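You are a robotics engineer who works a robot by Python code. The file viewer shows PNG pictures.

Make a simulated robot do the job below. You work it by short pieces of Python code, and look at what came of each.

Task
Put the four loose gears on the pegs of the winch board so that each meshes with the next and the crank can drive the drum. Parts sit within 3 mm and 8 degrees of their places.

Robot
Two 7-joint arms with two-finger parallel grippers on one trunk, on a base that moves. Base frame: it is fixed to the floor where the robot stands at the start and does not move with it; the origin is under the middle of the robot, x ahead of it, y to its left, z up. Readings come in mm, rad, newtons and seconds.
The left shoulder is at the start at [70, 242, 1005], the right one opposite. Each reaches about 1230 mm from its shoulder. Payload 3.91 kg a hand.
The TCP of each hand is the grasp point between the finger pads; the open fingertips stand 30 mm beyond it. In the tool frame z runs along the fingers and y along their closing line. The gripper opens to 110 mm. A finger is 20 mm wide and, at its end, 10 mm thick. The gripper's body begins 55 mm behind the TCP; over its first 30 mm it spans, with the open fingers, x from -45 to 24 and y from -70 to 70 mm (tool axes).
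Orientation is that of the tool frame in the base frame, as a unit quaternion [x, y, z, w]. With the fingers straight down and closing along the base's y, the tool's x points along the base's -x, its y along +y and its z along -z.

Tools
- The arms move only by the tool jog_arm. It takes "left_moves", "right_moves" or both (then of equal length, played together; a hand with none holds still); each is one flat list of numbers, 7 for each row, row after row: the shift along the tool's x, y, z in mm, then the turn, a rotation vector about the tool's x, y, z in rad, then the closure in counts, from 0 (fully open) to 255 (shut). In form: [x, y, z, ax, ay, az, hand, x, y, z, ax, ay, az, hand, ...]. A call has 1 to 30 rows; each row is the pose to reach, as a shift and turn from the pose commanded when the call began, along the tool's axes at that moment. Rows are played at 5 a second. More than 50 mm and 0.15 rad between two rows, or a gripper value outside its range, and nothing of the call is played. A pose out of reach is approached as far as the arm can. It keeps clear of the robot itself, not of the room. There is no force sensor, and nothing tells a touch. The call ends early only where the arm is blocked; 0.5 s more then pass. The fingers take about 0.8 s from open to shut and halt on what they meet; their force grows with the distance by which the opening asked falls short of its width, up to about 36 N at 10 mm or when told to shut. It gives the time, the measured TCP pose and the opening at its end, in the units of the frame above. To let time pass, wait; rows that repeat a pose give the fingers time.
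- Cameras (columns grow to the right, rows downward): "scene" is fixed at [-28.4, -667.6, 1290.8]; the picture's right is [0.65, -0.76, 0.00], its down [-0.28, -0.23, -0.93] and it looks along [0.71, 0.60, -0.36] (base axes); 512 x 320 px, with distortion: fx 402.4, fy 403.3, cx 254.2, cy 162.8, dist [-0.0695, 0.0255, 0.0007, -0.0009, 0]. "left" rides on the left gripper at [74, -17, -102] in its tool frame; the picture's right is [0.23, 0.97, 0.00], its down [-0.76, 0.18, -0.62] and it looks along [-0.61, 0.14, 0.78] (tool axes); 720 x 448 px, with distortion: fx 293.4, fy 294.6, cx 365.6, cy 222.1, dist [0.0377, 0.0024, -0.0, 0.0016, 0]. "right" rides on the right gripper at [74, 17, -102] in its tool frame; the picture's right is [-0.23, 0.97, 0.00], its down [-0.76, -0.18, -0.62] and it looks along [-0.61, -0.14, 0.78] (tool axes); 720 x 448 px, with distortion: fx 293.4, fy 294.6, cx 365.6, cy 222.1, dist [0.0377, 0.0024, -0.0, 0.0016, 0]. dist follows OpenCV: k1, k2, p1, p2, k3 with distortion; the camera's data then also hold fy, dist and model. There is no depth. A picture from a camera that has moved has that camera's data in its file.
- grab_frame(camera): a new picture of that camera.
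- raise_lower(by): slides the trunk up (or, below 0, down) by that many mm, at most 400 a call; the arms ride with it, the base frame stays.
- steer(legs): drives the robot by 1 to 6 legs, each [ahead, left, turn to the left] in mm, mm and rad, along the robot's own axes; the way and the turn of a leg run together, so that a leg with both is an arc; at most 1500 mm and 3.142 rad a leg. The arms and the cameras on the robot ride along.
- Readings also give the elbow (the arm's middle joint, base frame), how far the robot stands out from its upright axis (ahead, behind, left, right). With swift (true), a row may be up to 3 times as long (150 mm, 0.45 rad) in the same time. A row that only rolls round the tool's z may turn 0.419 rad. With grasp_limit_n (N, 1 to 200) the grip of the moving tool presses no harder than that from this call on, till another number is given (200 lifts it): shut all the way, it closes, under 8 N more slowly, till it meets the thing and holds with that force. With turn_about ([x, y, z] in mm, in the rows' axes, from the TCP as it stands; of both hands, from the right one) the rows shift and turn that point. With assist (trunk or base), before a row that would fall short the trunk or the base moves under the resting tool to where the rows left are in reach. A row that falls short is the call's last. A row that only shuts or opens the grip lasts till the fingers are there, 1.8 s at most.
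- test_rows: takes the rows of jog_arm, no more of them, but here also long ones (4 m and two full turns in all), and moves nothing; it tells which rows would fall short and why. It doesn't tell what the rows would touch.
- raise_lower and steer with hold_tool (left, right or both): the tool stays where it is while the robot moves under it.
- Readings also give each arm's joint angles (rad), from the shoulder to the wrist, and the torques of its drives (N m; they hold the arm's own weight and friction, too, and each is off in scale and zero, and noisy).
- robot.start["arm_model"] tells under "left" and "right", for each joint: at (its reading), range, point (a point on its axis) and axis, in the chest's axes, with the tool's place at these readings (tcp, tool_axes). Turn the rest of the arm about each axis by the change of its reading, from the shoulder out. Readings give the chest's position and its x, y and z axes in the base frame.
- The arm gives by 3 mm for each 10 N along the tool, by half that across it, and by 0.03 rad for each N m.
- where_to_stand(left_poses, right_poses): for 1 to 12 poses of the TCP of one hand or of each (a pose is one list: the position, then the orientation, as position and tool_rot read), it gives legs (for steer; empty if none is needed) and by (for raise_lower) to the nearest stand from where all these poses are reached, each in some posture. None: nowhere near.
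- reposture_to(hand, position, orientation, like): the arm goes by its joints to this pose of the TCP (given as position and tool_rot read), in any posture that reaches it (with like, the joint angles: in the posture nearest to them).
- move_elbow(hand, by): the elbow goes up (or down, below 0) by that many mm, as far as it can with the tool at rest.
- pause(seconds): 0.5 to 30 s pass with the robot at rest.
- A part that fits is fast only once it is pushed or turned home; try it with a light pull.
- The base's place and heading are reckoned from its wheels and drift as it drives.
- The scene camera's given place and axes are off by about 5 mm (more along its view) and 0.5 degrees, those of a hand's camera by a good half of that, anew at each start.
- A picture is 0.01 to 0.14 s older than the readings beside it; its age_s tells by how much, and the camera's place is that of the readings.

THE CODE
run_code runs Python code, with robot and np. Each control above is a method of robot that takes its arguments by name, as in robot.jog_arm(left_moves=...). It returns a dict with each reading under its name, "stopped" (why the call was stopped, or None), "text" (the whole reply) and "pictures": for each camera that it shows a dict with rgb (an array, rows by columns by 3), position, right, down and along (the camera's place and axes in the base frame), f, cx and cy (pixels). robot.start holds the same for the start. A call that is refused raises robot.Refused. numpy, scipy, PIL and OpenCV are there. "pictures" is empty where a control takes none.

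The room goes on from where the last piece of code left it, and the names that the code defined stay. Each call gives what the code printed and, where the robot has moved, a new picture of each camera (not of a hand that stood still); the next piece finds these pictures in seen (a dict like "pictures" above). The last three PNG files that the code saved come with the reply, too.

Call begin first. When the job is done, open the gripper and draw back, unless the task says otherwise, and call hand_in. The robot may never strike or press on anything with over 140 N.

Request:
begin()

```text
The code runs in /workdir/runs/start0.
t: 0.0
left_position: [868.9, 301.6, 1102.5]
left_tool_rot: [0.001, 1.0, 0.0, -0.001]
left_width: 110.2
left_joint angles: [1.723, 0.717, -1.232, 1.407, 1.613, -2.014, 0.719]
left_joint torques: [47.2, 0.8, 22.2, 2.12, 0.4, -0.11, -0.46]
left_elbow: [494.6, 569.3, 1081.2]
right_position: [720.1, -463.4, 1065.0]
right_tool_rot: [0.001, 1.0, 0.0, -0.001]
right_width: 109.8
right_joint angles: [1.66, 1.117, -1.185, 1.756, -1.443, 2.012, -2.468]
right_joint torques: [38.74, -2.02, 16.39, -0.81, 0.2, -0.27, -0.17]
right_elbow: [335.2, -713.1, 1045.5]
trunk travel left (down, up): [-450.0, 490.0]
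robot x, y, heading: [-1.0, -0.7, -0.003]
stands out: [935.0, 270.0, 665.0, 806.0]
chest position: [10.5, -2.0, 1005.0]
chest axes: [[1.0, 0.0, -0.0098], [0.0, 1.0, 0.0012], [0.0098, -0.0012, 1.0]]
at 0 s; pictures: scene, right, left
```

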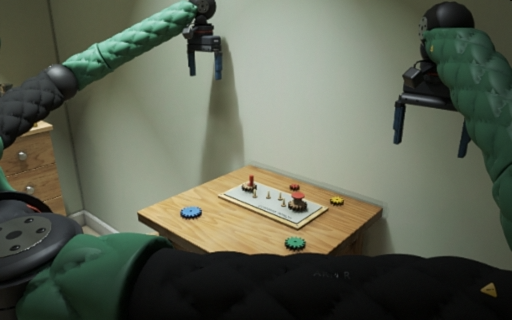

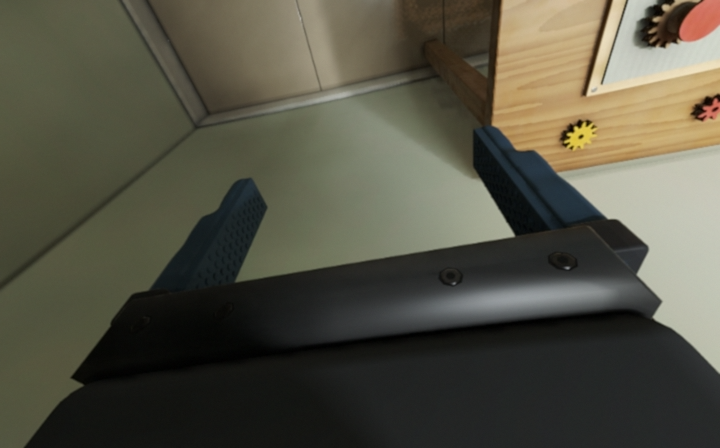

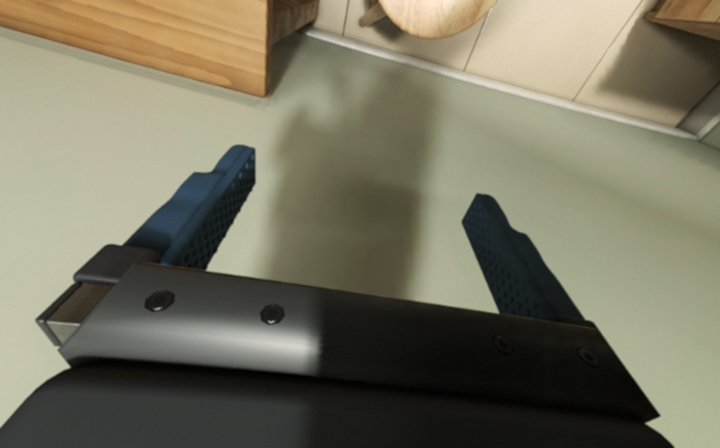

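```python
import numpy as np, cv2
from PIL import Image
s=robot.start
print(s.keys())
for k,v in s['pictures'].items():
    print(k,{a:(b if a!='rgb' else b.shape) for a,b in v.items()})
print(s['arm_model'])
im=s['pictures']['scene']['rgb']
Image.fromarray(im[140:280,120:400]).resize((1400,700),Image.BICUBIC).save('a.png')
```

```text
dict_keys(['stopped', 'text', 't', 'left_position', 'left_tool_rot', 'left_width', 'left_joint angles', 'left_joint torques', 'left_elbow', 'right_position', 'right_tool_rot', 'right_width', 'right_joint angles', 'right_joint torques', 'right_elbow', 'trunk travel left (down, up)', 'robot x, y, heading', 'stands out', 'chest position', 'chest axes', 'pictures', 'arm_model'])
scene {'position': array([ -28.4, -667.6, 1290.8]), 'right': array([ 0.6462, -0.7632,  0.    ]), 'down': array([-0.2765, -0.2341, -0.9321]), 'along': array([ 0.7114,  0.6023, -0.3622]), 'f': 402.4, 'cx': 254.2, 'cy': 162.8, 'fy': 403.3, 'dist': array([-0.0695,  0.0255,  0.0007, -0.0009,  0.    ]), 'model': 'radial', 'age_s': 0.046, 'rgb': (320, 512, 3)}
right {'position': array([ 645.9, -446. , 1167.8]), 'right': array([2.276e-01, 9.738e-01, 9.000e-04]), 'down': array([ 0.7621, -0.1787,  0.6223]), 'along': array([ 0.6061, -0.141 , -0.7828]), 'f': 293.4, 'cx': 365.6, 'cy': 222.1, 'fy': 294.6, 'dist': array([ 0.0377,  0.0024, -0.    ,  0.0016,  0.    ]), 'model': 'radial', 'age_s': 0.036, 'rgb': (448, 720, 3)}
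left {'position': array([ 796.5,  284.1, 1204.3]), 'right': array([-0.2288,  0.9734,  0.0024]), 'down': array([0.7622, 0.1776, 0.6225]), 'along': array([ 0.6055,  0.1443, -0.7827]), 'f': 293.4, 'cx': 365.6, 'cy': 222.1, 'fy': 294.6, 'dist': array([ 0.0377,  0.0024, -0.    ,  0.0016,  0.    ]), 'model': 'radial', 'age_s': 0.02, 'rgb': (448, 720, 3)}
{'left': {'at': [1.72281, 0.71681, -1.23238, 1.40674, 1.61303, -2.01446, 0.71855], 'range': [[-1.15192, 2.96706], [-0.40143, 2.56563], [-2.56563, 2.56563], [0.03491, 2.51327], [-2.86234, 2.86234], [-2.00713, 2.00713], [-3.00197, 3.00197]], 'point': [[60.2, 157.1, 1.1], [60.2, 243.8, 1.0], [180.9, 350.4, 20.6], [483.3, 572.8, 82.1], [614.5, 506.3, 154.6], [842.7, 304.8, 304.8], [843.7, 304.7, 249.8]], 'axis': [[0.0, -1.0, 0.0012], [-0.161, 0.0012, 0.9869], [-0.744, -0.6572, -0.1206], [0.3672, -0.2515, -0.8955], [-0.6722, 0.5937, -0.4424], [-0.6578, -0.7531, -0.0112], [-0.0184, 0.0012, 0.9998]], 'slides': [False, False, False, False, False, False, False], 'tcp': [846.2, 304.5, 114.8], 'tool_axes': [[-0.9998, -0.0005, -0.0184], [-0.0004, 1.0, -0.0012], [0.0184, -0.0012, -0.9998]]}, 'right': {'at': [1.65911, 1.11684, -1.1849, 1.75545, -1.44356, 2.01306, -2.46772], 'range': [[-1.15192, 2.96706], [-0.40143, 2.56563], [-2.56563, 2.56563], [0.03491, 2.51327], [-2.86234, 2.86234], [-2.00713, 2.00713], [-3.00197, 3.00197]], 'point': [[60.2, -154.6, 1.5], [60.2, -241.2, 1.6], [131.0, -387.0, 8.8], [325.6, -712.2, 42.4], [458.4, -651.9, 117.4], [695.4, -460.2, 266.7], [696.4, -460.3, 211.7]], 'axis': [[0.0, -1.0, 0.0012], [0.098, -0.0012, -0.9952], [0.4364, -0.8987, 0.0441], [-0.4275, -0.164, 0.889], [0.6981, 0.5649, 0.4399], [-0.6239, 0.7814, -0.0133], [0.0185, -0.0022, -0.9998]], 'slides': [False, False, False, False, False, False, False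], 'tcp': [698.9, -460.6, 76.7], 'tool_axes': [[-0.9998, -0.0001, -0.0185], [-0.0001, 1.0, -0.0022], [0.0185, -0.0022, -0.9998]]}}
at 0 s; pictures: a.png
```

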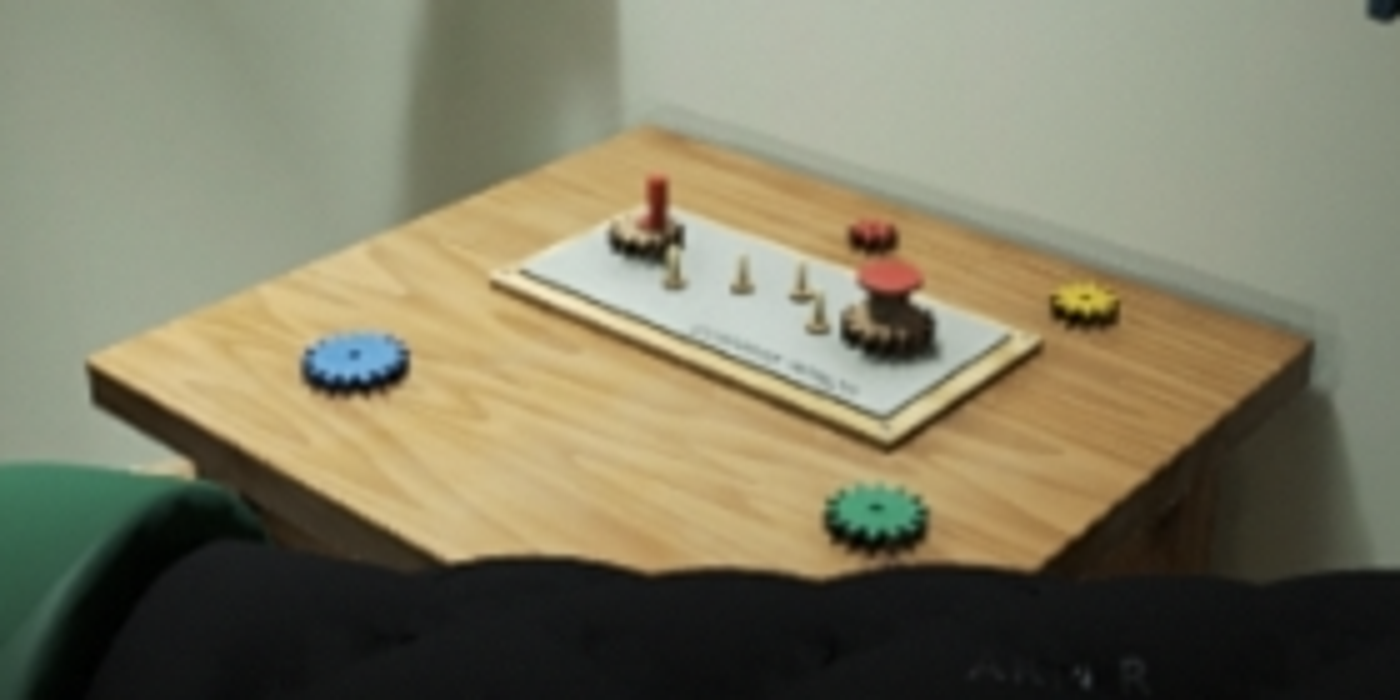

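```python
from scipy.spatial.transform import Rotation as Rot
def KD(c):
    return np.array([[c['f'],0,c['cx']],[0,c.get('fy',c['f']),c['cy']],[0,0,1.]]), np.array(c['dist'],float)
def Rc(c):
    M=np.stack([c['right'],c['down'],c['along']],1)
    u,_,vt=np.linalg.svd(M); return u@vt
def ray(c,uv):
    K,D=KD(c)
    p=cv2.undistortPoints(np.array(uv,float).reshape(-1,1,2),K,D).reshape(-1,2)
    d=np.c_[p,np.ones(len(p))]@Rc(c).T
    d/=np.linalg.norm(d,axis=1)[:,None]
    return d if np.ndim(uv)>1 else d[0]
def onz(c,uv,z):
    d=ray(c,uv); o=np.array(c['position'])
    t=(z-o[2])/d[...,2]
    return o+d*np.expand_dims(t,-1)
def proj(c,P):
    K,D=KD(c); P=np.array(P,float)
    Q=(P.reshape(-1,3)-c['position'])@Rc(c)
    uv,_=cv2.projectPoints(Q,np.zeros(3),np.zeros(3),K,D)
    uv=uv.reshape(-1,2)
    return uv if P.ndim>1 else uv[0]
def tri(obs):
    A=np.zeros((3,3));b=np.zeros(3)
    for c,uv in obs:
        d=ray(c,uv);M=np.eye(3)-np.outer(d,d);A+=M;b+=M@c['position']
    P=np.linalg.solve(A,b)
    return P,[np.round(proj(c,P)-uv,1) for c,uv in obs]
np.set_printoptions(precision=2,suppress=True,linewidth=160)
sc=s['pictures']['scene'];rc=s['pictures']['right']
def S(x,y): return (120+x/5-.4,140+y/5-.4)
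print(tri([(sc,S(1085,297)),(rc,(580,134))]))
print(tri([(sc,S(872,230)),(rc,(711,107))]))
print(tri([(sc,S(1042,340)),(rc,(587,95))]))
P,_=tri([(sc,S(1085,297)),(rc,(580,134))])
for n,p in dict(blue=(355,355),green=(876,508),red=(872,230),yel=(1085,297),c1=(88,362),c2=(648,126),c3=(1312,340),b1=(490,277),b2=(888,438),b3=(1042,340),p1=(675,283),p2=(742,288),p3=(801,295),p4=(818,327)).items():
    print(n,onz(sc,S(*p),P[2]-5))
```

```text
(array([ 847.1 , -218.46,  812.72]), [array([1.4, 0.9]), array([ 4.5, -0.9])])
(array([854.79, -76.1 , 804.63]), [array([1.5, 1.7]), array([ 9.2, -0.8])])
(array([ 803.77, -217.27,  804.61]), [array([1.1, 0.7]), array([ 3.7, -0.9])])
blue [560.16  42.68 807.72]
green [ 613.56 -241.9   807.72]
red [855.98 -69.86 807.72]
yel [ 858.66 -208.19  807.72]
c1 [466.76 140.04 807.72]
c2 [895.94 136.45 807.72]
c3 [ 890.43 -324.19  807.72]
b1 [669.02  54.8  807.72]
b2 [ 667.14 -211.34  807.72]
b3 [ 800.23 -215.98  807.72]
p1 [729.12 -27.68 807.72]
p2 [747.92 -59.49 807.72]
p3 [761.78 -89.15 807.72]
p4 [ 737.44 -118.52  807.72]
at 0 s; pictures: none, as the robot has not moved
```

```python
import time
st=dict(s)
def upd(r):
    for k,v in r.items():
        if k not in('pictures','text'): st[k]=v
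    if r.get('stopped'): print('STOPPED',r['stopped'])
    return r
def pose(h): return np.array(st[h+'_position'],float),Rot.from_quat(st[h+'_tool_rot'])
grip={'left':0,'right':0}
cmd={h:pose(h) for h in('left','right')}
DOWN=Rot.from_matrix(np.diag([-1.,1,-1]))
def Rd(yaw=0,tilt=0):
    # yaw about base z (deg); tilt about tool y (deg)
    return Rot.from_euler('z',yaw,degrees=True)*DOWN*Rot.from_euler('y',tilt,degrees=True)
def mkrows(h,p,R=None,g=None,step=40,astep=0.12,base=None):
    p0,R0=base or cmd[h]
    if R is None:R=R0
    d=R0.inv().apply(np.array(p,float)-p0); w=(R0.inv()*R).as_rotvec()
    n=int(max(1,np.ceil(np.linalg.norm(d)/step),np.ceil(np.linalg.norm(w)/astep)))
    g=grip[h] if g is None else g
    return [list(d*i/n)+list(w*i/n)+[g] for i in range(1,n+1)],R
def go(h,p,R=None,g=None,step=40,astep=0.12,hold=0,quiet=False,**kw):
    rows,R=mkrows(h,p,R,g,step,astep)
    rows+= [rows[-1]]*hold
    assert len(rows)<=30,len(rows)
    r=upd(robot.jog_arm(**{h+'_moves':[float(x) for row in rows for x in row]},**kw))
    if g is not None: grip[h]=g
    cmd[h]=(np.array(p,float),R)
    pm,Rm=pose(h)
    if r.get('stopped'): print(r['text']); cmd[h]=(pm,Rm)
    if not quiet: print(h,'at',pm,'err',pm-p,'rot err deg',np.degrees((Rm*R.inv()).as_rotvec()),'w',st[h+'_width'])
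    return r
def test(h,p,R=None):
    rows,R=mkrows(h,p,R)
    return robot.test_rows(**{h+'_moves':[float(x) for row in rows for x in row]})['text']
print(test('right',[680,-110,1020],Rd()))
r=go('right',[680,-110,1020],Rd())
print(r['text'])
```

```text
every row is in reach
right at [ 675.5 -110.3 1020. ] err [-4.5 -0.3  0. ] rot err deg [ 0.    0.11 -0.11] w 109.8
t: 2.9
left_position: [867.8, 304.4, 1101.9]
left_tool_rot: [0.001, 1.0, -0.001, -0.001]
left_width: 110.2
left_joint angles: [1.724, 0.717, -1.232, 1.408, 1.613, -2.016, 0.719]
left_joint torques: [47.02, 0.48, 23.17, -0.37, 0.76, -0.12, -0.07]
left_elbow: [493.1, 571.0, 1083.9]
right_position: [675.5, -110.3, 1020.0]
right_tool_rot: [0.001, 1.0, 0.0, -0.001]
right_width: 109.8
right_joint angles: [1.803, 0.712, -1.431, 1.953, -1.302, 1.768, -1.861]
right_joint torques: [46.27, -2.36, 18.27, -3.45, 0.14, -0.25, 0.12]
right_elbow: [491.8, -568.2, 1106.8]
right joints allow a turn about the tool's z of: [5.236, -1.047]
trunk travel left (down, up): [-450.0, 490.0]
robot x, y, heading: [-1.0, -0.7, -0.003]
stands out: [936.0, 270.0, 667.0, 650.0]
chest position: [10.1, 0.9, 1002.8]
chest axes: [[0.9999, 0.0002, -0.0105], [-0.0002, 1.0, -0.0007], [0.0105, 0.0007, 0.9999]]
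at 3 s; pictures: scene, right
```

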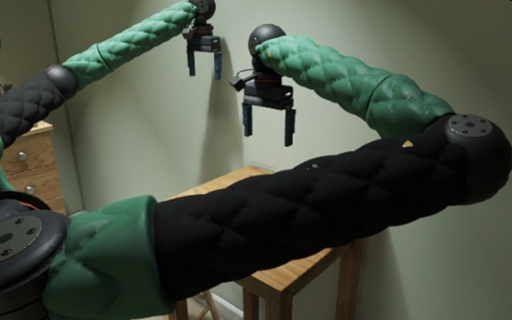

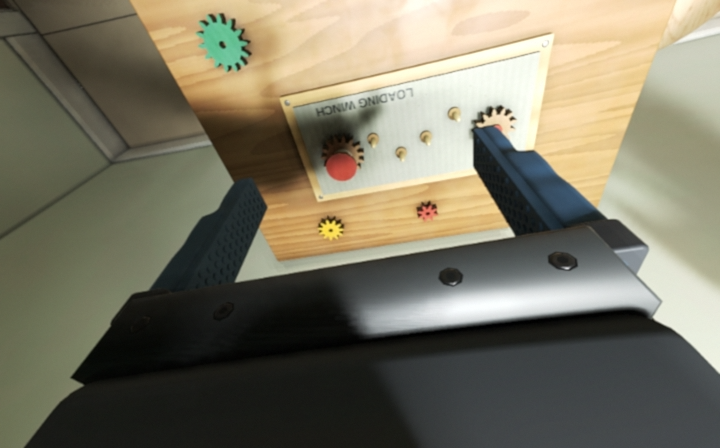

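```python
views=[]
def sync(h): cmd[h]=pose(h)
def snap(h='right',name=None):
    r=robot.grab_frame(camera=h); upd(r)
    c=r['pictures'][h]; c['tcp']=pose(h) if h!='scene' else None; c['h']=h; c['w']=st.get(h+'_width')
    views.append(c); return c
def crop(c,x0,y0,x1,y1,k=4,name='a.png'):
    im=c['rgb'] if isinstance(c,dict) else c
    Image.fromarray(im[y0:y1,x0:x1]).resize(((x1-x0)*k,(y1-y0)*k),Image.BICUBIC).save(name)
c0=snap()
sync('right')
go('right',[750,-90,930],Rd())
c=snap()
crop(c,150,0,650,250,3)
print(st.keys())
```

```text
right at [751.8 -88.6 930.8] err [1.8 1.4 0.8] rot err deg [-0.11  0.23 -0.11] w 109.8
dict_keys(['stopped', 'text', 't', 'left_position', 'left_tool_rot', 'left_width', 'left_joint angles', 'left_joint torques', 'left_elbow', 'right_position', 'right_tool_rot', 'right_width', 'right_joint angles', 'right_joint torques', 'right_elbow', 'trunk travel left (down, up)', 'robot x, y, heading', 'stands out', 'chest position', 'chest axes', 'pictures', 'arm_model', "right joints allow a turn about the tool's z of", 'taken'])
at 4 s; pictures: scene, right, a.png
```

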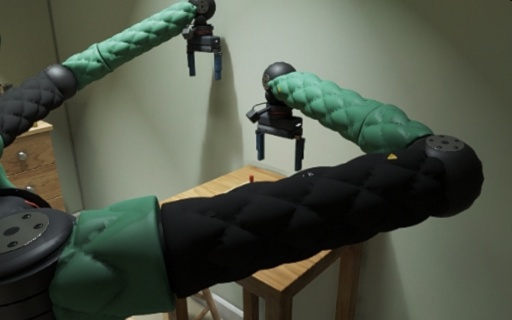

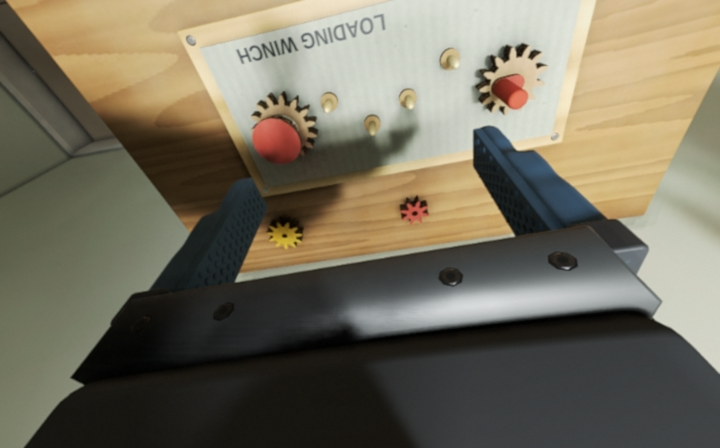

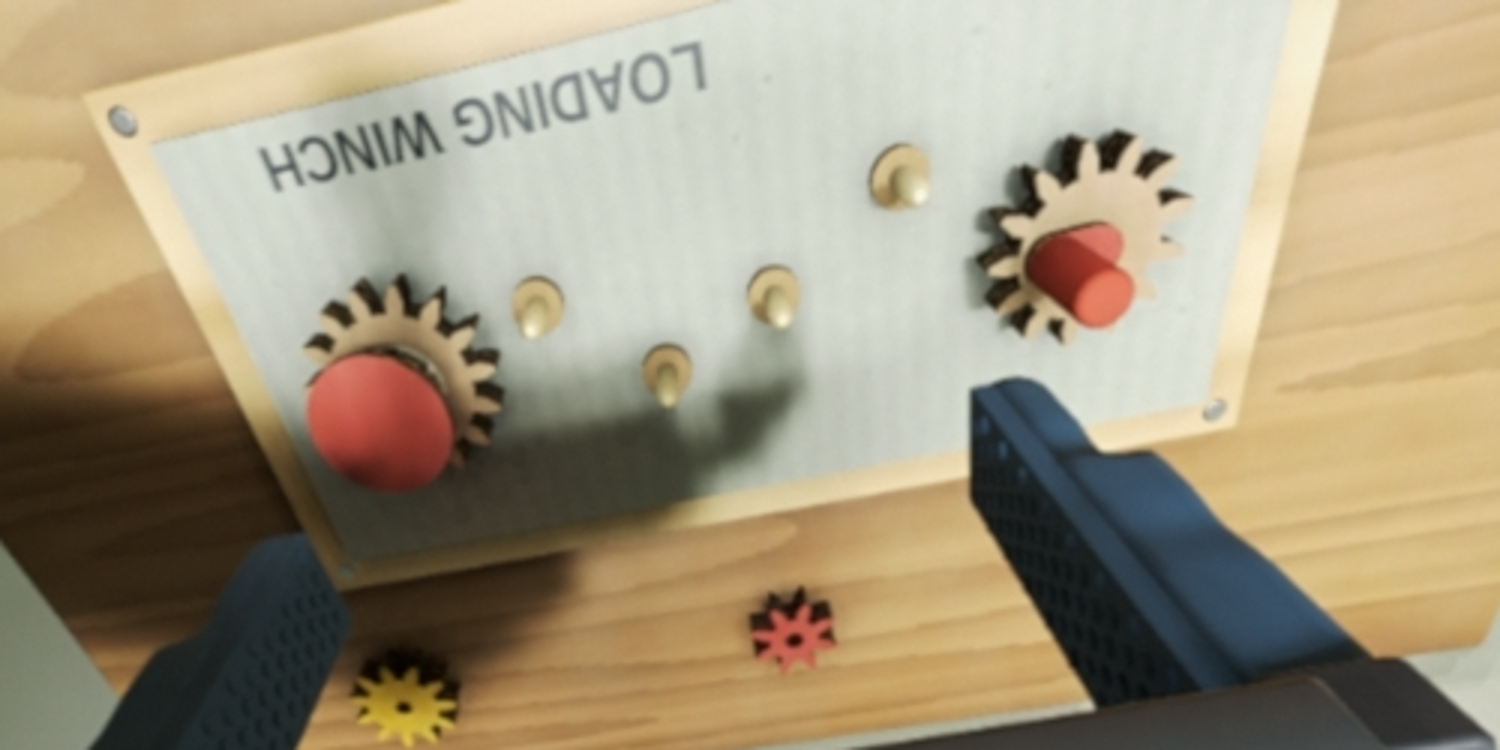

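```python
def sheet(cs,name='a.png',k=1,rows=(0,300)):
    ims=[c['rgb'][rows[0]:rows[1]] for c in cs]
    if len(ims)%2: ims.append(np.zeros_like(ims[0]))
    im=np.vstack([np.hstack(ims[i:i+2]) for i in range(0,len(ims),2)])
    Image.fromarray(im).resize((int(im.shape[1]*k),int(im.shape[0]*k)),Image.BICUBIC).save(name)
def look(p,R,h='right',**kw):
    sync(h); go(h,p,R,**kw); robot.pause(seconds=0.5); return snap(h)
L=[]
for p,R in [([800,-140,910],Rd(0,0)),([700,-70,925],Rd(0,0)),([600,-230,890],Rd(0,0)),([550,40,890],Rd(0,0))]:
    print(test('right',p,R))
    L.append(look(p,R))
sheet(L)
```

```text
every row is in reach
right at [ 802.6 -140.5  912.1] err [ 2.6 -0.5  2.1] rot err deg [-0.11 -0.34  0.46] w 109.8
every row is in reach
right at [698.4 -68.5 925.6] err [-1.6  1.5  0.6] rot err deg [ 0.   -0.11  0.  ] w 109.8
every row is in reach
right at [ 599.5 -230.5  888.6] err [-0.5 -0.5 -1.4] rot err deg [0.11 0.   0.  ] w 109.8
every row is in reach
right at [552.3  38.8 889.2] err [ 2.3 -1.2 -0.8] rot err deg [0.11 0.   0.11] w 109.8
at 13 s; pictures: scene, right, a.png
```

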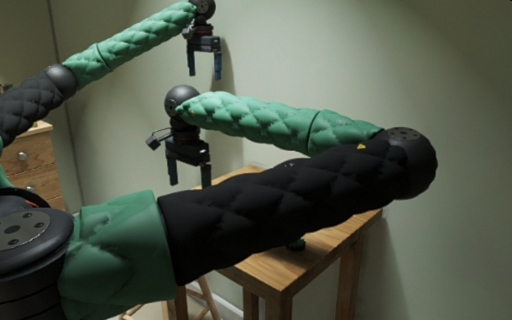

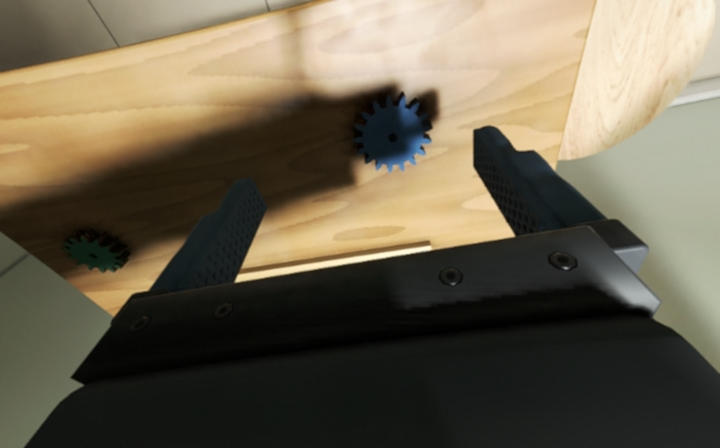

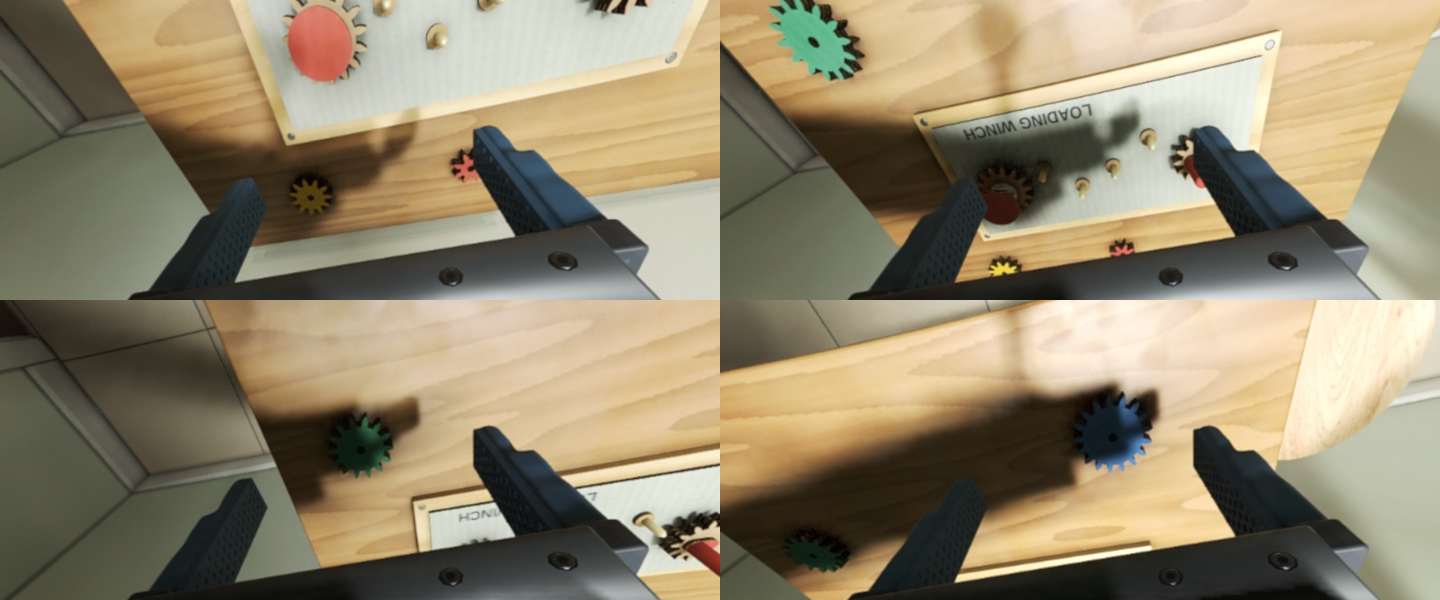

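```python
L=[]
sync('right');go('right',[600,0,940],Rd(0))
for p,R in [([745,-40,925],Rd(40,0)),([750,-60,920],Rd(-45,0)),([750,-110,920],Rd(-90,0)),([750,-40,920],Rd(-90,0)),([740,-130,920],Rd(-20,0)),([770,-70,920],Rd(10,0))]:
    t=test('right',p,R);print(t)
    L.append(look(p,R))
sheet(L)
print(len(views))
```

```text
right at [598.8  -1.1 939.6] err [-1.2 -1.1 -0.4] rot err deg [0. 0. 0.] w 109.8
every row is in reach
right at [747.2 -37.9 925.5] err [2.2 2.1 0.5] rot err deg [-0.15  0.07 -0.38] w 109.8
every row is in reach
right at [747.2 -59.6 919.8] err [-2.8  0.4 -0.2] rot err deg [-0.11  0.04 -0.03] w 109.8
every row is in reach
right at [ 749.8 -112.1  920.9] err [-0.2 -2.1  0.9] rot err deg [-0.16 -0.   -0.  ] w 109.8
every row is in reach
right at [751.4 -37.7 920.3] err [1.4 2.3 0.3] rot err deg [0.49 0.   0.16] w 109.8
every row is in reach
right at [ 738.6 -129.5  920.9] err [-1.4  0.5  0.9] rot err deg [-0.13 -0.09 -0.04] w 109.8
every row is in reach
right at [771.5 -72.3 918.7] err [ 1.5 -2.3 -1.3] rot err deg [-0.12  0.1  -0.36] w 109.8
12
at 30 s; pictures: scene, right, a.png
```

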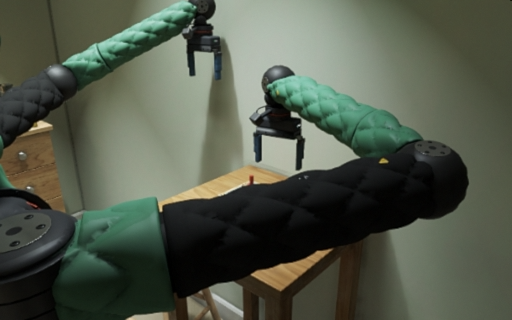

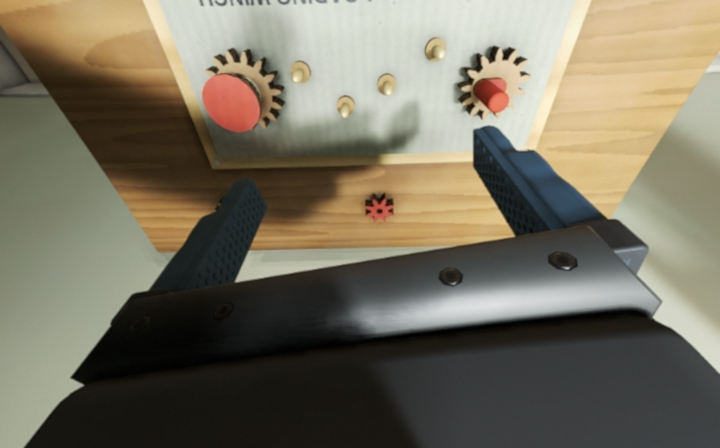

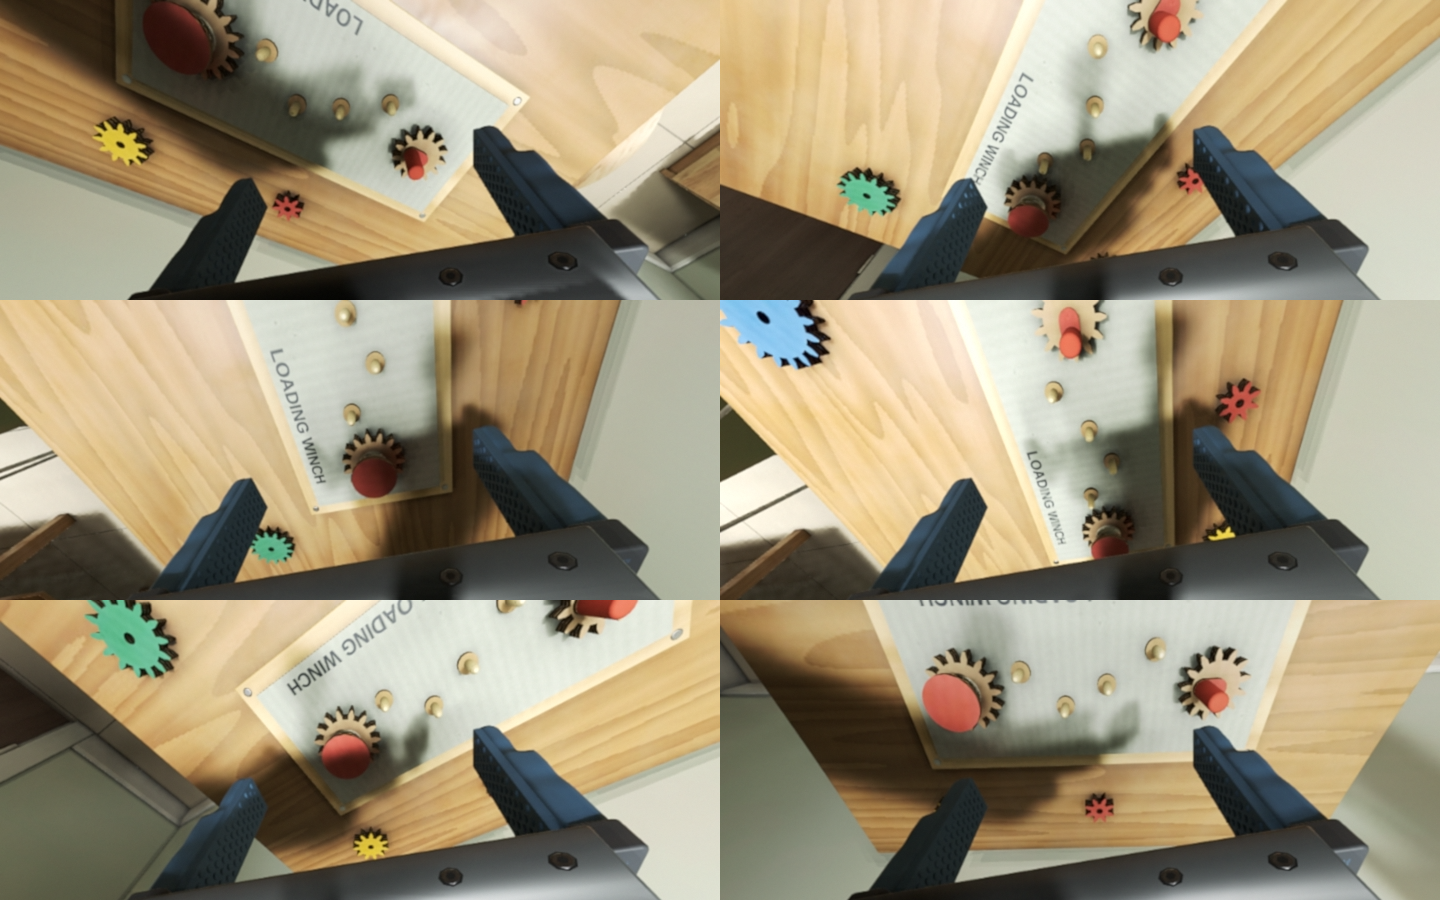

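```python
from scipy.optimize import least_squares
from scipy import ndimage as ndi
obs={0:dict(green=(222,43),yel=(331,229),red=(427,212),s1=(286,102),s2=(545,43),s3=(322,198)),
1:dict(s1=(190,40),s3=(265,190),s4=(554,136),red=(415,213),yel=(285,236)),
2:dict(s3=(291,136),s4=(671,57),yel=(310,197)),
3:dict(s1=(203,122),s2=(549,44),s3=(267,236),green=(93,42)),
4:dict(green=(360,150),s1=(422,207)),
5:dict(blue=(392,137),green=(93,250)),
6:dict(yel=(120,144),red=(287,207),s2=(517,101),s4=(422,215),s3=(126,79)),
7:dict(green=(146,195)),
8:dict(s1=(316,209),s3=(444,186),green=(271,249)),
9:dict(blue=(43,17),red=(520,103),s1=(336,262)),
10:dict(green=(129,38),s1=(247,92),yel=(370,247),s4=(677,34),s3=(343,208)),
11:dict(red=(379,211))}
def refine(c,uv,kind,rad):
    im=c['rgb'].astype(float); u,v=uv
    if kind=='hole': F=-im.max(2)
    else: F=(im[...,2]+5)/(im[...,0]+5)
    yy,xx=np.mgrid[:im.shape[0],:im.shape[1]]
    for it in range(4):
        m=(xx-u)**2+(yy-v)**2<=rad**2
        f=F[m]; lo=np.percentile(f,35); hi=f.max()
        w=np.clip((f-lo)/(hi-lo)-0.3,0,0.4)
        u,v=(xx[m]*w).sum()/w.sum(),(yy[m]*w).sum()/w.sum()
    return np.array([u,v])
tiles=[];O=[]
for i,d in obs.items():
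    for n,uv in d.items():
        c=views[i]; P=onz(c,uv,805); dep=(P-c['position'])@c['along']
        rad=max(3.5,293/dep*(6 if n[0]!='s' else 5))
        q=refine(c,uv,'screw' if n[0]=='s' else 'hole',rad)
        O.append((i,n,q))
        M=np.array([[6,0,72-6*q[0]],[0,6,72-6*q[1]]])
        t=cv2.warpAffine(c['rgb'],M,(144,144),flags=cv2.INTER_CUBIC)
        cv2.drawMarker(t,(72,72),(255,0,255),cv2.MARKER_CROSS,10);cv2.putText(t,f'{i}{n}',(2,12),0,.5,(255,255,255))
        tiles.append(t)
def tile(tiles,n,name='a.png'):
    tiles=list(tiles)
    while len(tiles)%n: tiles.append(np.zeros_like(tiles[0]))
    Image.fromarray(np.vstack([np.hstack(tiles[i:i+n]) for i in range(0,len(tiles),n)])).save(name)
tile(tiles,10)
for n in ['green','yel','red','blue','s1','s2','s3','s4']:
    print(n,*tri([(views[i],q) for i,m,q in O if m==n]))
for c in views:
    p,R=c['tcp']; print(R.inv().apply(c['position']-p), np.degrees((R.inv()*Rot.from_matrix(Rc(c))).as_rotvec()))
```

```text
green [ 615.83 -237.17  789.47] [array([ 1.8, -1.6]), array([ 2.2, -2. ]), array([ 0.2, -2.2]), array([0.9, 0.4]), array([1.6, 1.3]), array([0.9, 3.7]), array([0.5, 0.9])]
yel [ 860.92 -204.14  794.06] [array([ 0.8, -0.2]), array([0.3, 0.8]), array([-1.4,  0.2]), array([ 2.1, -1.3]), array([-0.6,  1.1])]
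red [871.54 -63.69 782.11] [array([-0.5,  0.2]), array([-0.3,  0.5]), array([ 1.9, -1.2]), array([2.2, 1.7]), array([ 1. , -0.5])]
blue [564.38  58.35 789.32] [array([ 3.3, -0.4]), array([3.5, 4.7])]
s1 [ 683.21 -200.76  777.02] [array([ 2., -0.]), array([7.5, 3.4]), array([ 5.6, -0.7]), array([-3.3, -4.1]), array([-0.1,  7.3]), array([-2.1,  3.6]), array([4.6, 2.5])]
s2 [691.69  73.19 771.44] [array([-0. ,  0.6]), array([-0.2, -0.8]), array([0.2, 0.1])]
s3 [ 805.96 -200.54  783.2 ] [array([-1.8,  3.4]), array([ 3.2, -2.7]), array([-2.2,  3.4]), array([-1.4,  3.6]), array([ 9. , -2.6]), array([-2.1,  1.7]), array([ 0.9, -2.3])]
s4 [803.77  51.74 798.37] [array([-1.4,  1.6]), array([ 0.8, -4.2]), array([3.3, 3.4]), array([-8.6,  3.6])]
[  72.44   17.76 -104.06] [-27.38 -34.46  98.5 ]
[  74.15   17.55 -102.54] [-27.35 -34.46  98.64]
[  74.64   19.5  -101.59] [-27.35 -34.54  98.73]
[  72.99   17.3  -103.25] [-27.39 -34.4   98.78]
[  72.1    17.01 -103.47] [-27.54 -34.38  98.75]
[  74.07   17.45 -102.37] [-27.38 -34.52  98.85]
[  72.59   17.57 -100.54] [-27.21 -34.53  98.73]
[  73.68   16.11 -103.99] [-27.53 -34.4   98.7 ]
[  74.01   17.8  -101.81] [-27.4  -34.31  98.67]
[  72.52   17.9  -102.59] [-27.4  -34.52  98.67]
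[  73.33   17.39 -102.2 ] [-27.43 -34.61  98.79]
[  73.21   17.39 -102.27] [-27.35 -34.53  98.62]
at 30 s; pictures: a.png
```

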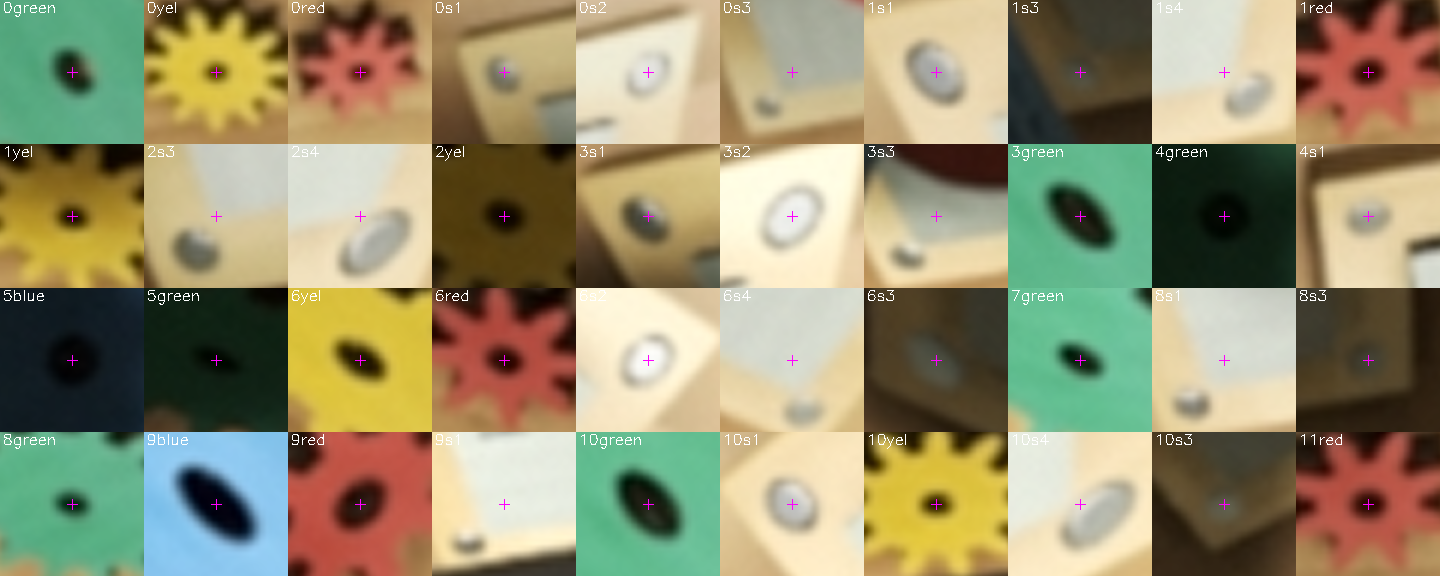

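```python
fix={(0,'s3'):(767-720,106),(1,'s4'):(1248-1152,95),(2,'s3'):(196-144,250-144),(2,'s4'):(375-288,241-144),(3,'s3'):(907-864,255-144),(3,'s1'):(645-576,220-144),
(6,'s4'):(803-720,410-288),(8,'s1'):(1191-1152,404-288),(9,'s1'):(467-432,542-432),(10,'s4'):(1097-1008,514-432),(1,'s3'):(1078-1008,73),(6,'s3'):(934-864,360-288),(0,'s1'):(503-432,73),(0,'green'):(75,72)}
O2=[(i,n,q+(np.array(fix[(i,n)])-72)/6 if (i,n) in fix else q) for i,n,q in O]
def corr(c,x):
    R=Rc(c); R2=R@Rot.from_rotvec(x[:3]).as_matrix()
    d=dict(c); d['position']=c['position']+R@x[3:6]; d['right'],d['down'],d['along']=R2.T; return d
def ba(O2,cams,pr=True,sp=0):
    names=sorted({n for _,n,_ in O2})
    P0=np.array([tri([(cams[i],q) for i,m,q in O2 if m==n])[0] for n in names])
    def f(x):
        cs={i:corr(cams[i],x[:6]) for i in {o[0] for o in O2}}; P=x[6:].reshape(-1,3)
        r=[proj(cs[i],P[names.index(n)])-q for i,n,q in O2]
        return np.r_[np.ravel(r),x[:3]/0.006*.4,x[3:6]/3*.4]
    r=least_squares(f,np.r_[np.zeros(6),P0.ravel()],loss='soft_l1')
    if pr:
        print('rot deg',np.degrees(r.x[:3]),'pos',r.x[3:6],'rms',np.sqrt(np.mean(r.fun[:-6]**2)))
        for n,p in zip(names,r.x[6:].reshape(-1,3)):print(n,p)
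        for o,e in zip(O2,r.fun[:-6].reshape(-1,2)): print(o[0],o[1],e,end='; ')
        print()
    return r.x[:6],dict(zip(names,r.x[6:].reshape(-1,3)))
X,PT=ba(O2,views)
# alternative: camera from TCP readings
pc=np.mean([c['tcp'][1].inv().apply(c['position']-c['tcp'][0]) for c in views],0)
Rcm=Rot.concatenate([c['tcp'][1].inv()*Rot.from_matrix(Rc(c)) for c in views]).mean()
alt=[]
for c in views:
    d=dict(c);p,R=c['tcp'];d['position']=p+R.apply(pc);d['right'],d['down'],d['along']=(R*Rcm).as_matrix().T;alt.append(d)
ba(O2,alt)
print(pc)
```

```text
rot deg [-0.19  0.2   0.02] pos [2.13 1.1  1.82] rms 0.5378128789316926
blue [567.32  57.22 788.57]
green [ 620.02 -235.37  790.09]
red [868.14 -61.33 790.91]
s1 [ 683.87 -196.77  787.42]
s2 [692.06  69.89 783.42]
s3 [ 809.41 -199.53  787.6 ]
s4 [814.74  63.28 790.32]
yel [ 864.77 -201.81  792.78]
0 green [ 0.25 -0.99]; 0 yel [ 0.59 -0.73]; 0 red [-0.32 -0.09]; 0 s1 [ 0.26 -0.44]; 0 s2 [-0.22  0.6 ]; 0 s3 [ 0.68 -0.51]; 1 s1 [0.07 0.29]; 1 s3 [ 0.82 -0.06]; 1 s4 [0.38 0.42]; 1 red [-0.15  0.52]; 1 yel [0.49 0.37]; 2 s3 [-1.61  0.62]; 2 s4 [-0.11 -0.41]; 2 yel [-1.13  0.02]; 3 s1 [ 0.3  -0.49]; 3 s2 [ 0.23 -0.36]; 3 s3 [1.01 0.03]; 3 green [ 0.48 -0.69]; 4 green [-0.11 -0.31]; 4 s1 [0.09 0.16]; 5 blue [-1.43  0.07]; 5 green [-0.35  1.94]; 6 yel [-0.17  0.11]; 6 red [-0.37  0.17]; 6 s2 [-0.06 -0.07]; 6 s4 [1.06 0.35]; 6 s3 [-0.16 -0.32]; 7 green [ 0.96 -0.01]; 8 s1 [0.02 0.73]; 8 s3 [-0.24  0.19]; 8 green [0.1  0.51]; 9 blue [-0.07 -0.62]; 9 red [-0.25 -0.19]; 9 s1 [-0.07 -0.45]; 10 green [-0.12  0.36]; 10 s1 [-0.39  0.35]; 10 yel [ 0.21 -0.25]; 10 s4 [-0.42  0.25]; 10 s3 [0.14 0.04]; 11 red [ 0.54 -0.28]; 
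rot deg [-0.5   0.31  0.24] pos [ 1.52 -0.15 -0.06] rms 0.6172398279524981
blue [567.71  58.98 788.89]
green [ 618.85 -235.14  789.37]
red [869.53 -61.09 790.03]
s1 [ 683.11 -196.63  786.97]
s2 [690.3   68.13 789.14]
s3 [ 809.54 -200.64  787.41]
s4 [818.45  68.39 785.72]
yel [ 867.96 -204.62  789.43]
0 green [-0.22 -0.04]; 0 yel [0.23 0.31]; 0 red [0.09 0.28]; 0 s1 [0.16 0.44]; 0 s2 [0.15 0.27]; 0 s3 [0.4  0.52]; 1 s1 [-0.65 -0.76]; 1 s3 [-0.02 -0.32]; 1 s4 [ 2.02 -0.62]; 1 red [-0.25 -0.33]; 1 yel [0.15 0.12]; 2 s3 [-0.98 -0.76]; 2 s4 [ 0.18 -0.16]; 2 yel [-0.7 -0.6]; 3 s1 [ 0.52 -0.35]; 3 s2 [0.64 0.13]; 3 s3 [0.56 0.29]; 3 green [ 0.47 -0.8 ]; 4 green [0.22 0.65]; 4 s1 [0.08 0.88]; 5 blue [ 0.32 -0.03]; 5 green [-0.22 -0.17]; 6 yel [0.4  0.76]; 6 red [-0.04 -0.15]; 6 s2 [-0.58 -0.94]; 6 s4 [1.14 0.38]; 6 s3 [0.   0.42]; 7 green [-0.43  0.36]; 8 s1 [ 0.25 -1.13]; 8 s3 [-0.01 -0.97]; 8 green [ 0.56 -1.65]; 9 blue [0.03 0.2 ]; 9 red [0.12 0.1 ]; 9 s1 [ 0.04 -0.68]; 10 green [-0.32  0.36]; 10 s1 [-0.73  0.63]; 10 yel [-0.98  0.1 ]; 10 s4 [-1.18  1.66]; 10 s3 [-1.07  0.62]; 11 red [0.39 0.07]; 
[  73.31   17.56 -102.55]
at 30 s; pictures: none, as the robot has not moved
```

```python
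def fused(c):
    d=dict(c);p,R=c['tcp']
    d['position']=(c['position']+p+R.apply(pc))/2
    M=Rot.concatenate([R*Rcm,Rot.from_matrix(Rc(c))]).mean().as_matrix()
    d['right'],d['down'],d['along']=M.T; return d
fv=[fused(c) for c in views]
X,PT=ba(O2,fv)
cv_=[corr(c,X) for c in fv]
def ortho(c,cx,cy,z,hx,hy=None,k=5):
    # picture: up = +x, right = -y (as the robot sees it)
    hy=hy or hx
    xs=cx+hx-(np.arange(int(2*hx*k))+.5)/k; ys=cy+hy-(np.arange(int(2*hy*k))+.5)/k
    XX,YY=np.meshgrid(xs,ys,indexing='ij')
    P=np.stack([XX,YY,np.full_like(XX,z)],-1).reshape(-1,3)
    Q=(P-c['position'])@Rc(c); K,D=KD(c)
    x=Q[:,0]/Q[:,2];y=Q[:,1]/Q[:,2];r2=x*x+y*y
    rad=1+D[0]*r2+D[1]*r2*r2+D[4]*r2**3
    u=K[0,0]*(x*rad+2*D[2]*x*y+D[3]*(r2+2*x*x))+K[0,2]
    v=K[1,1]*(y*rad+D[2]*(r2+2*y*y)+2*D[3]*x*y)+K[1,2]
    return cv2.remap(c['rgb'],u.reshape(XX.shape).astype(np.float32),v.reshape(XX.shape).astype(np.float32),cv2.INTER_CUBIC)
def gam(t,g=0.6): return (255*(t/255.)**g).astype(np.uint8)
T=[gam(ortho(cv_[i],*PT[n][:2],790,35)) for n,i in [('blue',5),('green',3),('yel',6),('red',9),('blue',9),('green',10),('yel',10),('red',11)]]
tile(T,4)
T=[ortho(cv_[i],755,-65,800,50,125,k=5) for i in (1,11)]
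tile(T,1,'b.png')
```

```text
rot deg [-0.33  0.24  0.13] pos [1.82 0.41 0.94] rms 0.4366776085944804
blue [567.48  58.2  788.65]
green [ 619.3  -235.32  789.56]
red [868.91 -61.26 790.14]
s1 [ 683.41 -196.75  787.03]
s2 [691.2   69.09 785.97]
s3 [ 809.4  -200.15  787.4 ]
s4 [816.55  65.86 787.81]
yel [ 866.09 -203.14  791.28]
0 green [ 0.   -0.54]; 0 yel [ 0.45 -0.17]; 0 red [-0.11  0.11]; 0 s1 [0.22 0.01]; 0 s2 [-0.02  0.46]; 0 s3 [0.54 0.03]; 1 s1 [-0.25 -0.22]; 1 s3 [ 0.39 -0.17]; 1 s4 [ 1.25 -0.14]; 1 red [-0.21  0.09]; 1 yel [0.3  0.28]; 2 s3 [-1.32 -0.06]; 2 s4 [ 0.05 -0.32]; 2 yel [-0.9  -0.31]; 3 s1 [ 0.44 -0.44]; 3 s2 [ 0.45 -0.11]; 3 s3 [0.78 0.18]; 3 green [ 0.47 -0.82]; 4 green [-0.01  0.06]; 4 s1 [0.07 0.48]; 5 blue [-0.36  0.03]; 5 green [-0.28  0.81]; 6 yel [0.16 0.44]; 6 red [-0.15 -0.02]; 6 s2 [-0.32 -0.46]; 6 s4 [1.2  0.35]; 6 s3 [-0.01  0.04]; 7 green [0.25 0.2 ]; 8 s1 [ 0.16 -0.12]; 8 s3 [-0.14 -0.26]; 8 green [ 0.34 -0.49]; 9 blue [-0.03 -0.22]; 9 red [-0.04 -0.02]; 9 s1 [ 0.  -0.5]; 10 green [-0.26  0.35]; 10 s1 [-0.56  0.51]; 10 yel [-0.4  -0.01]; 10 s4 [-0.83  0.93]; 10 s3 [-0.5   0.37]; 11 red [ 0.47 -0.11];
at 30 s; pictures: a.png, b.png
```

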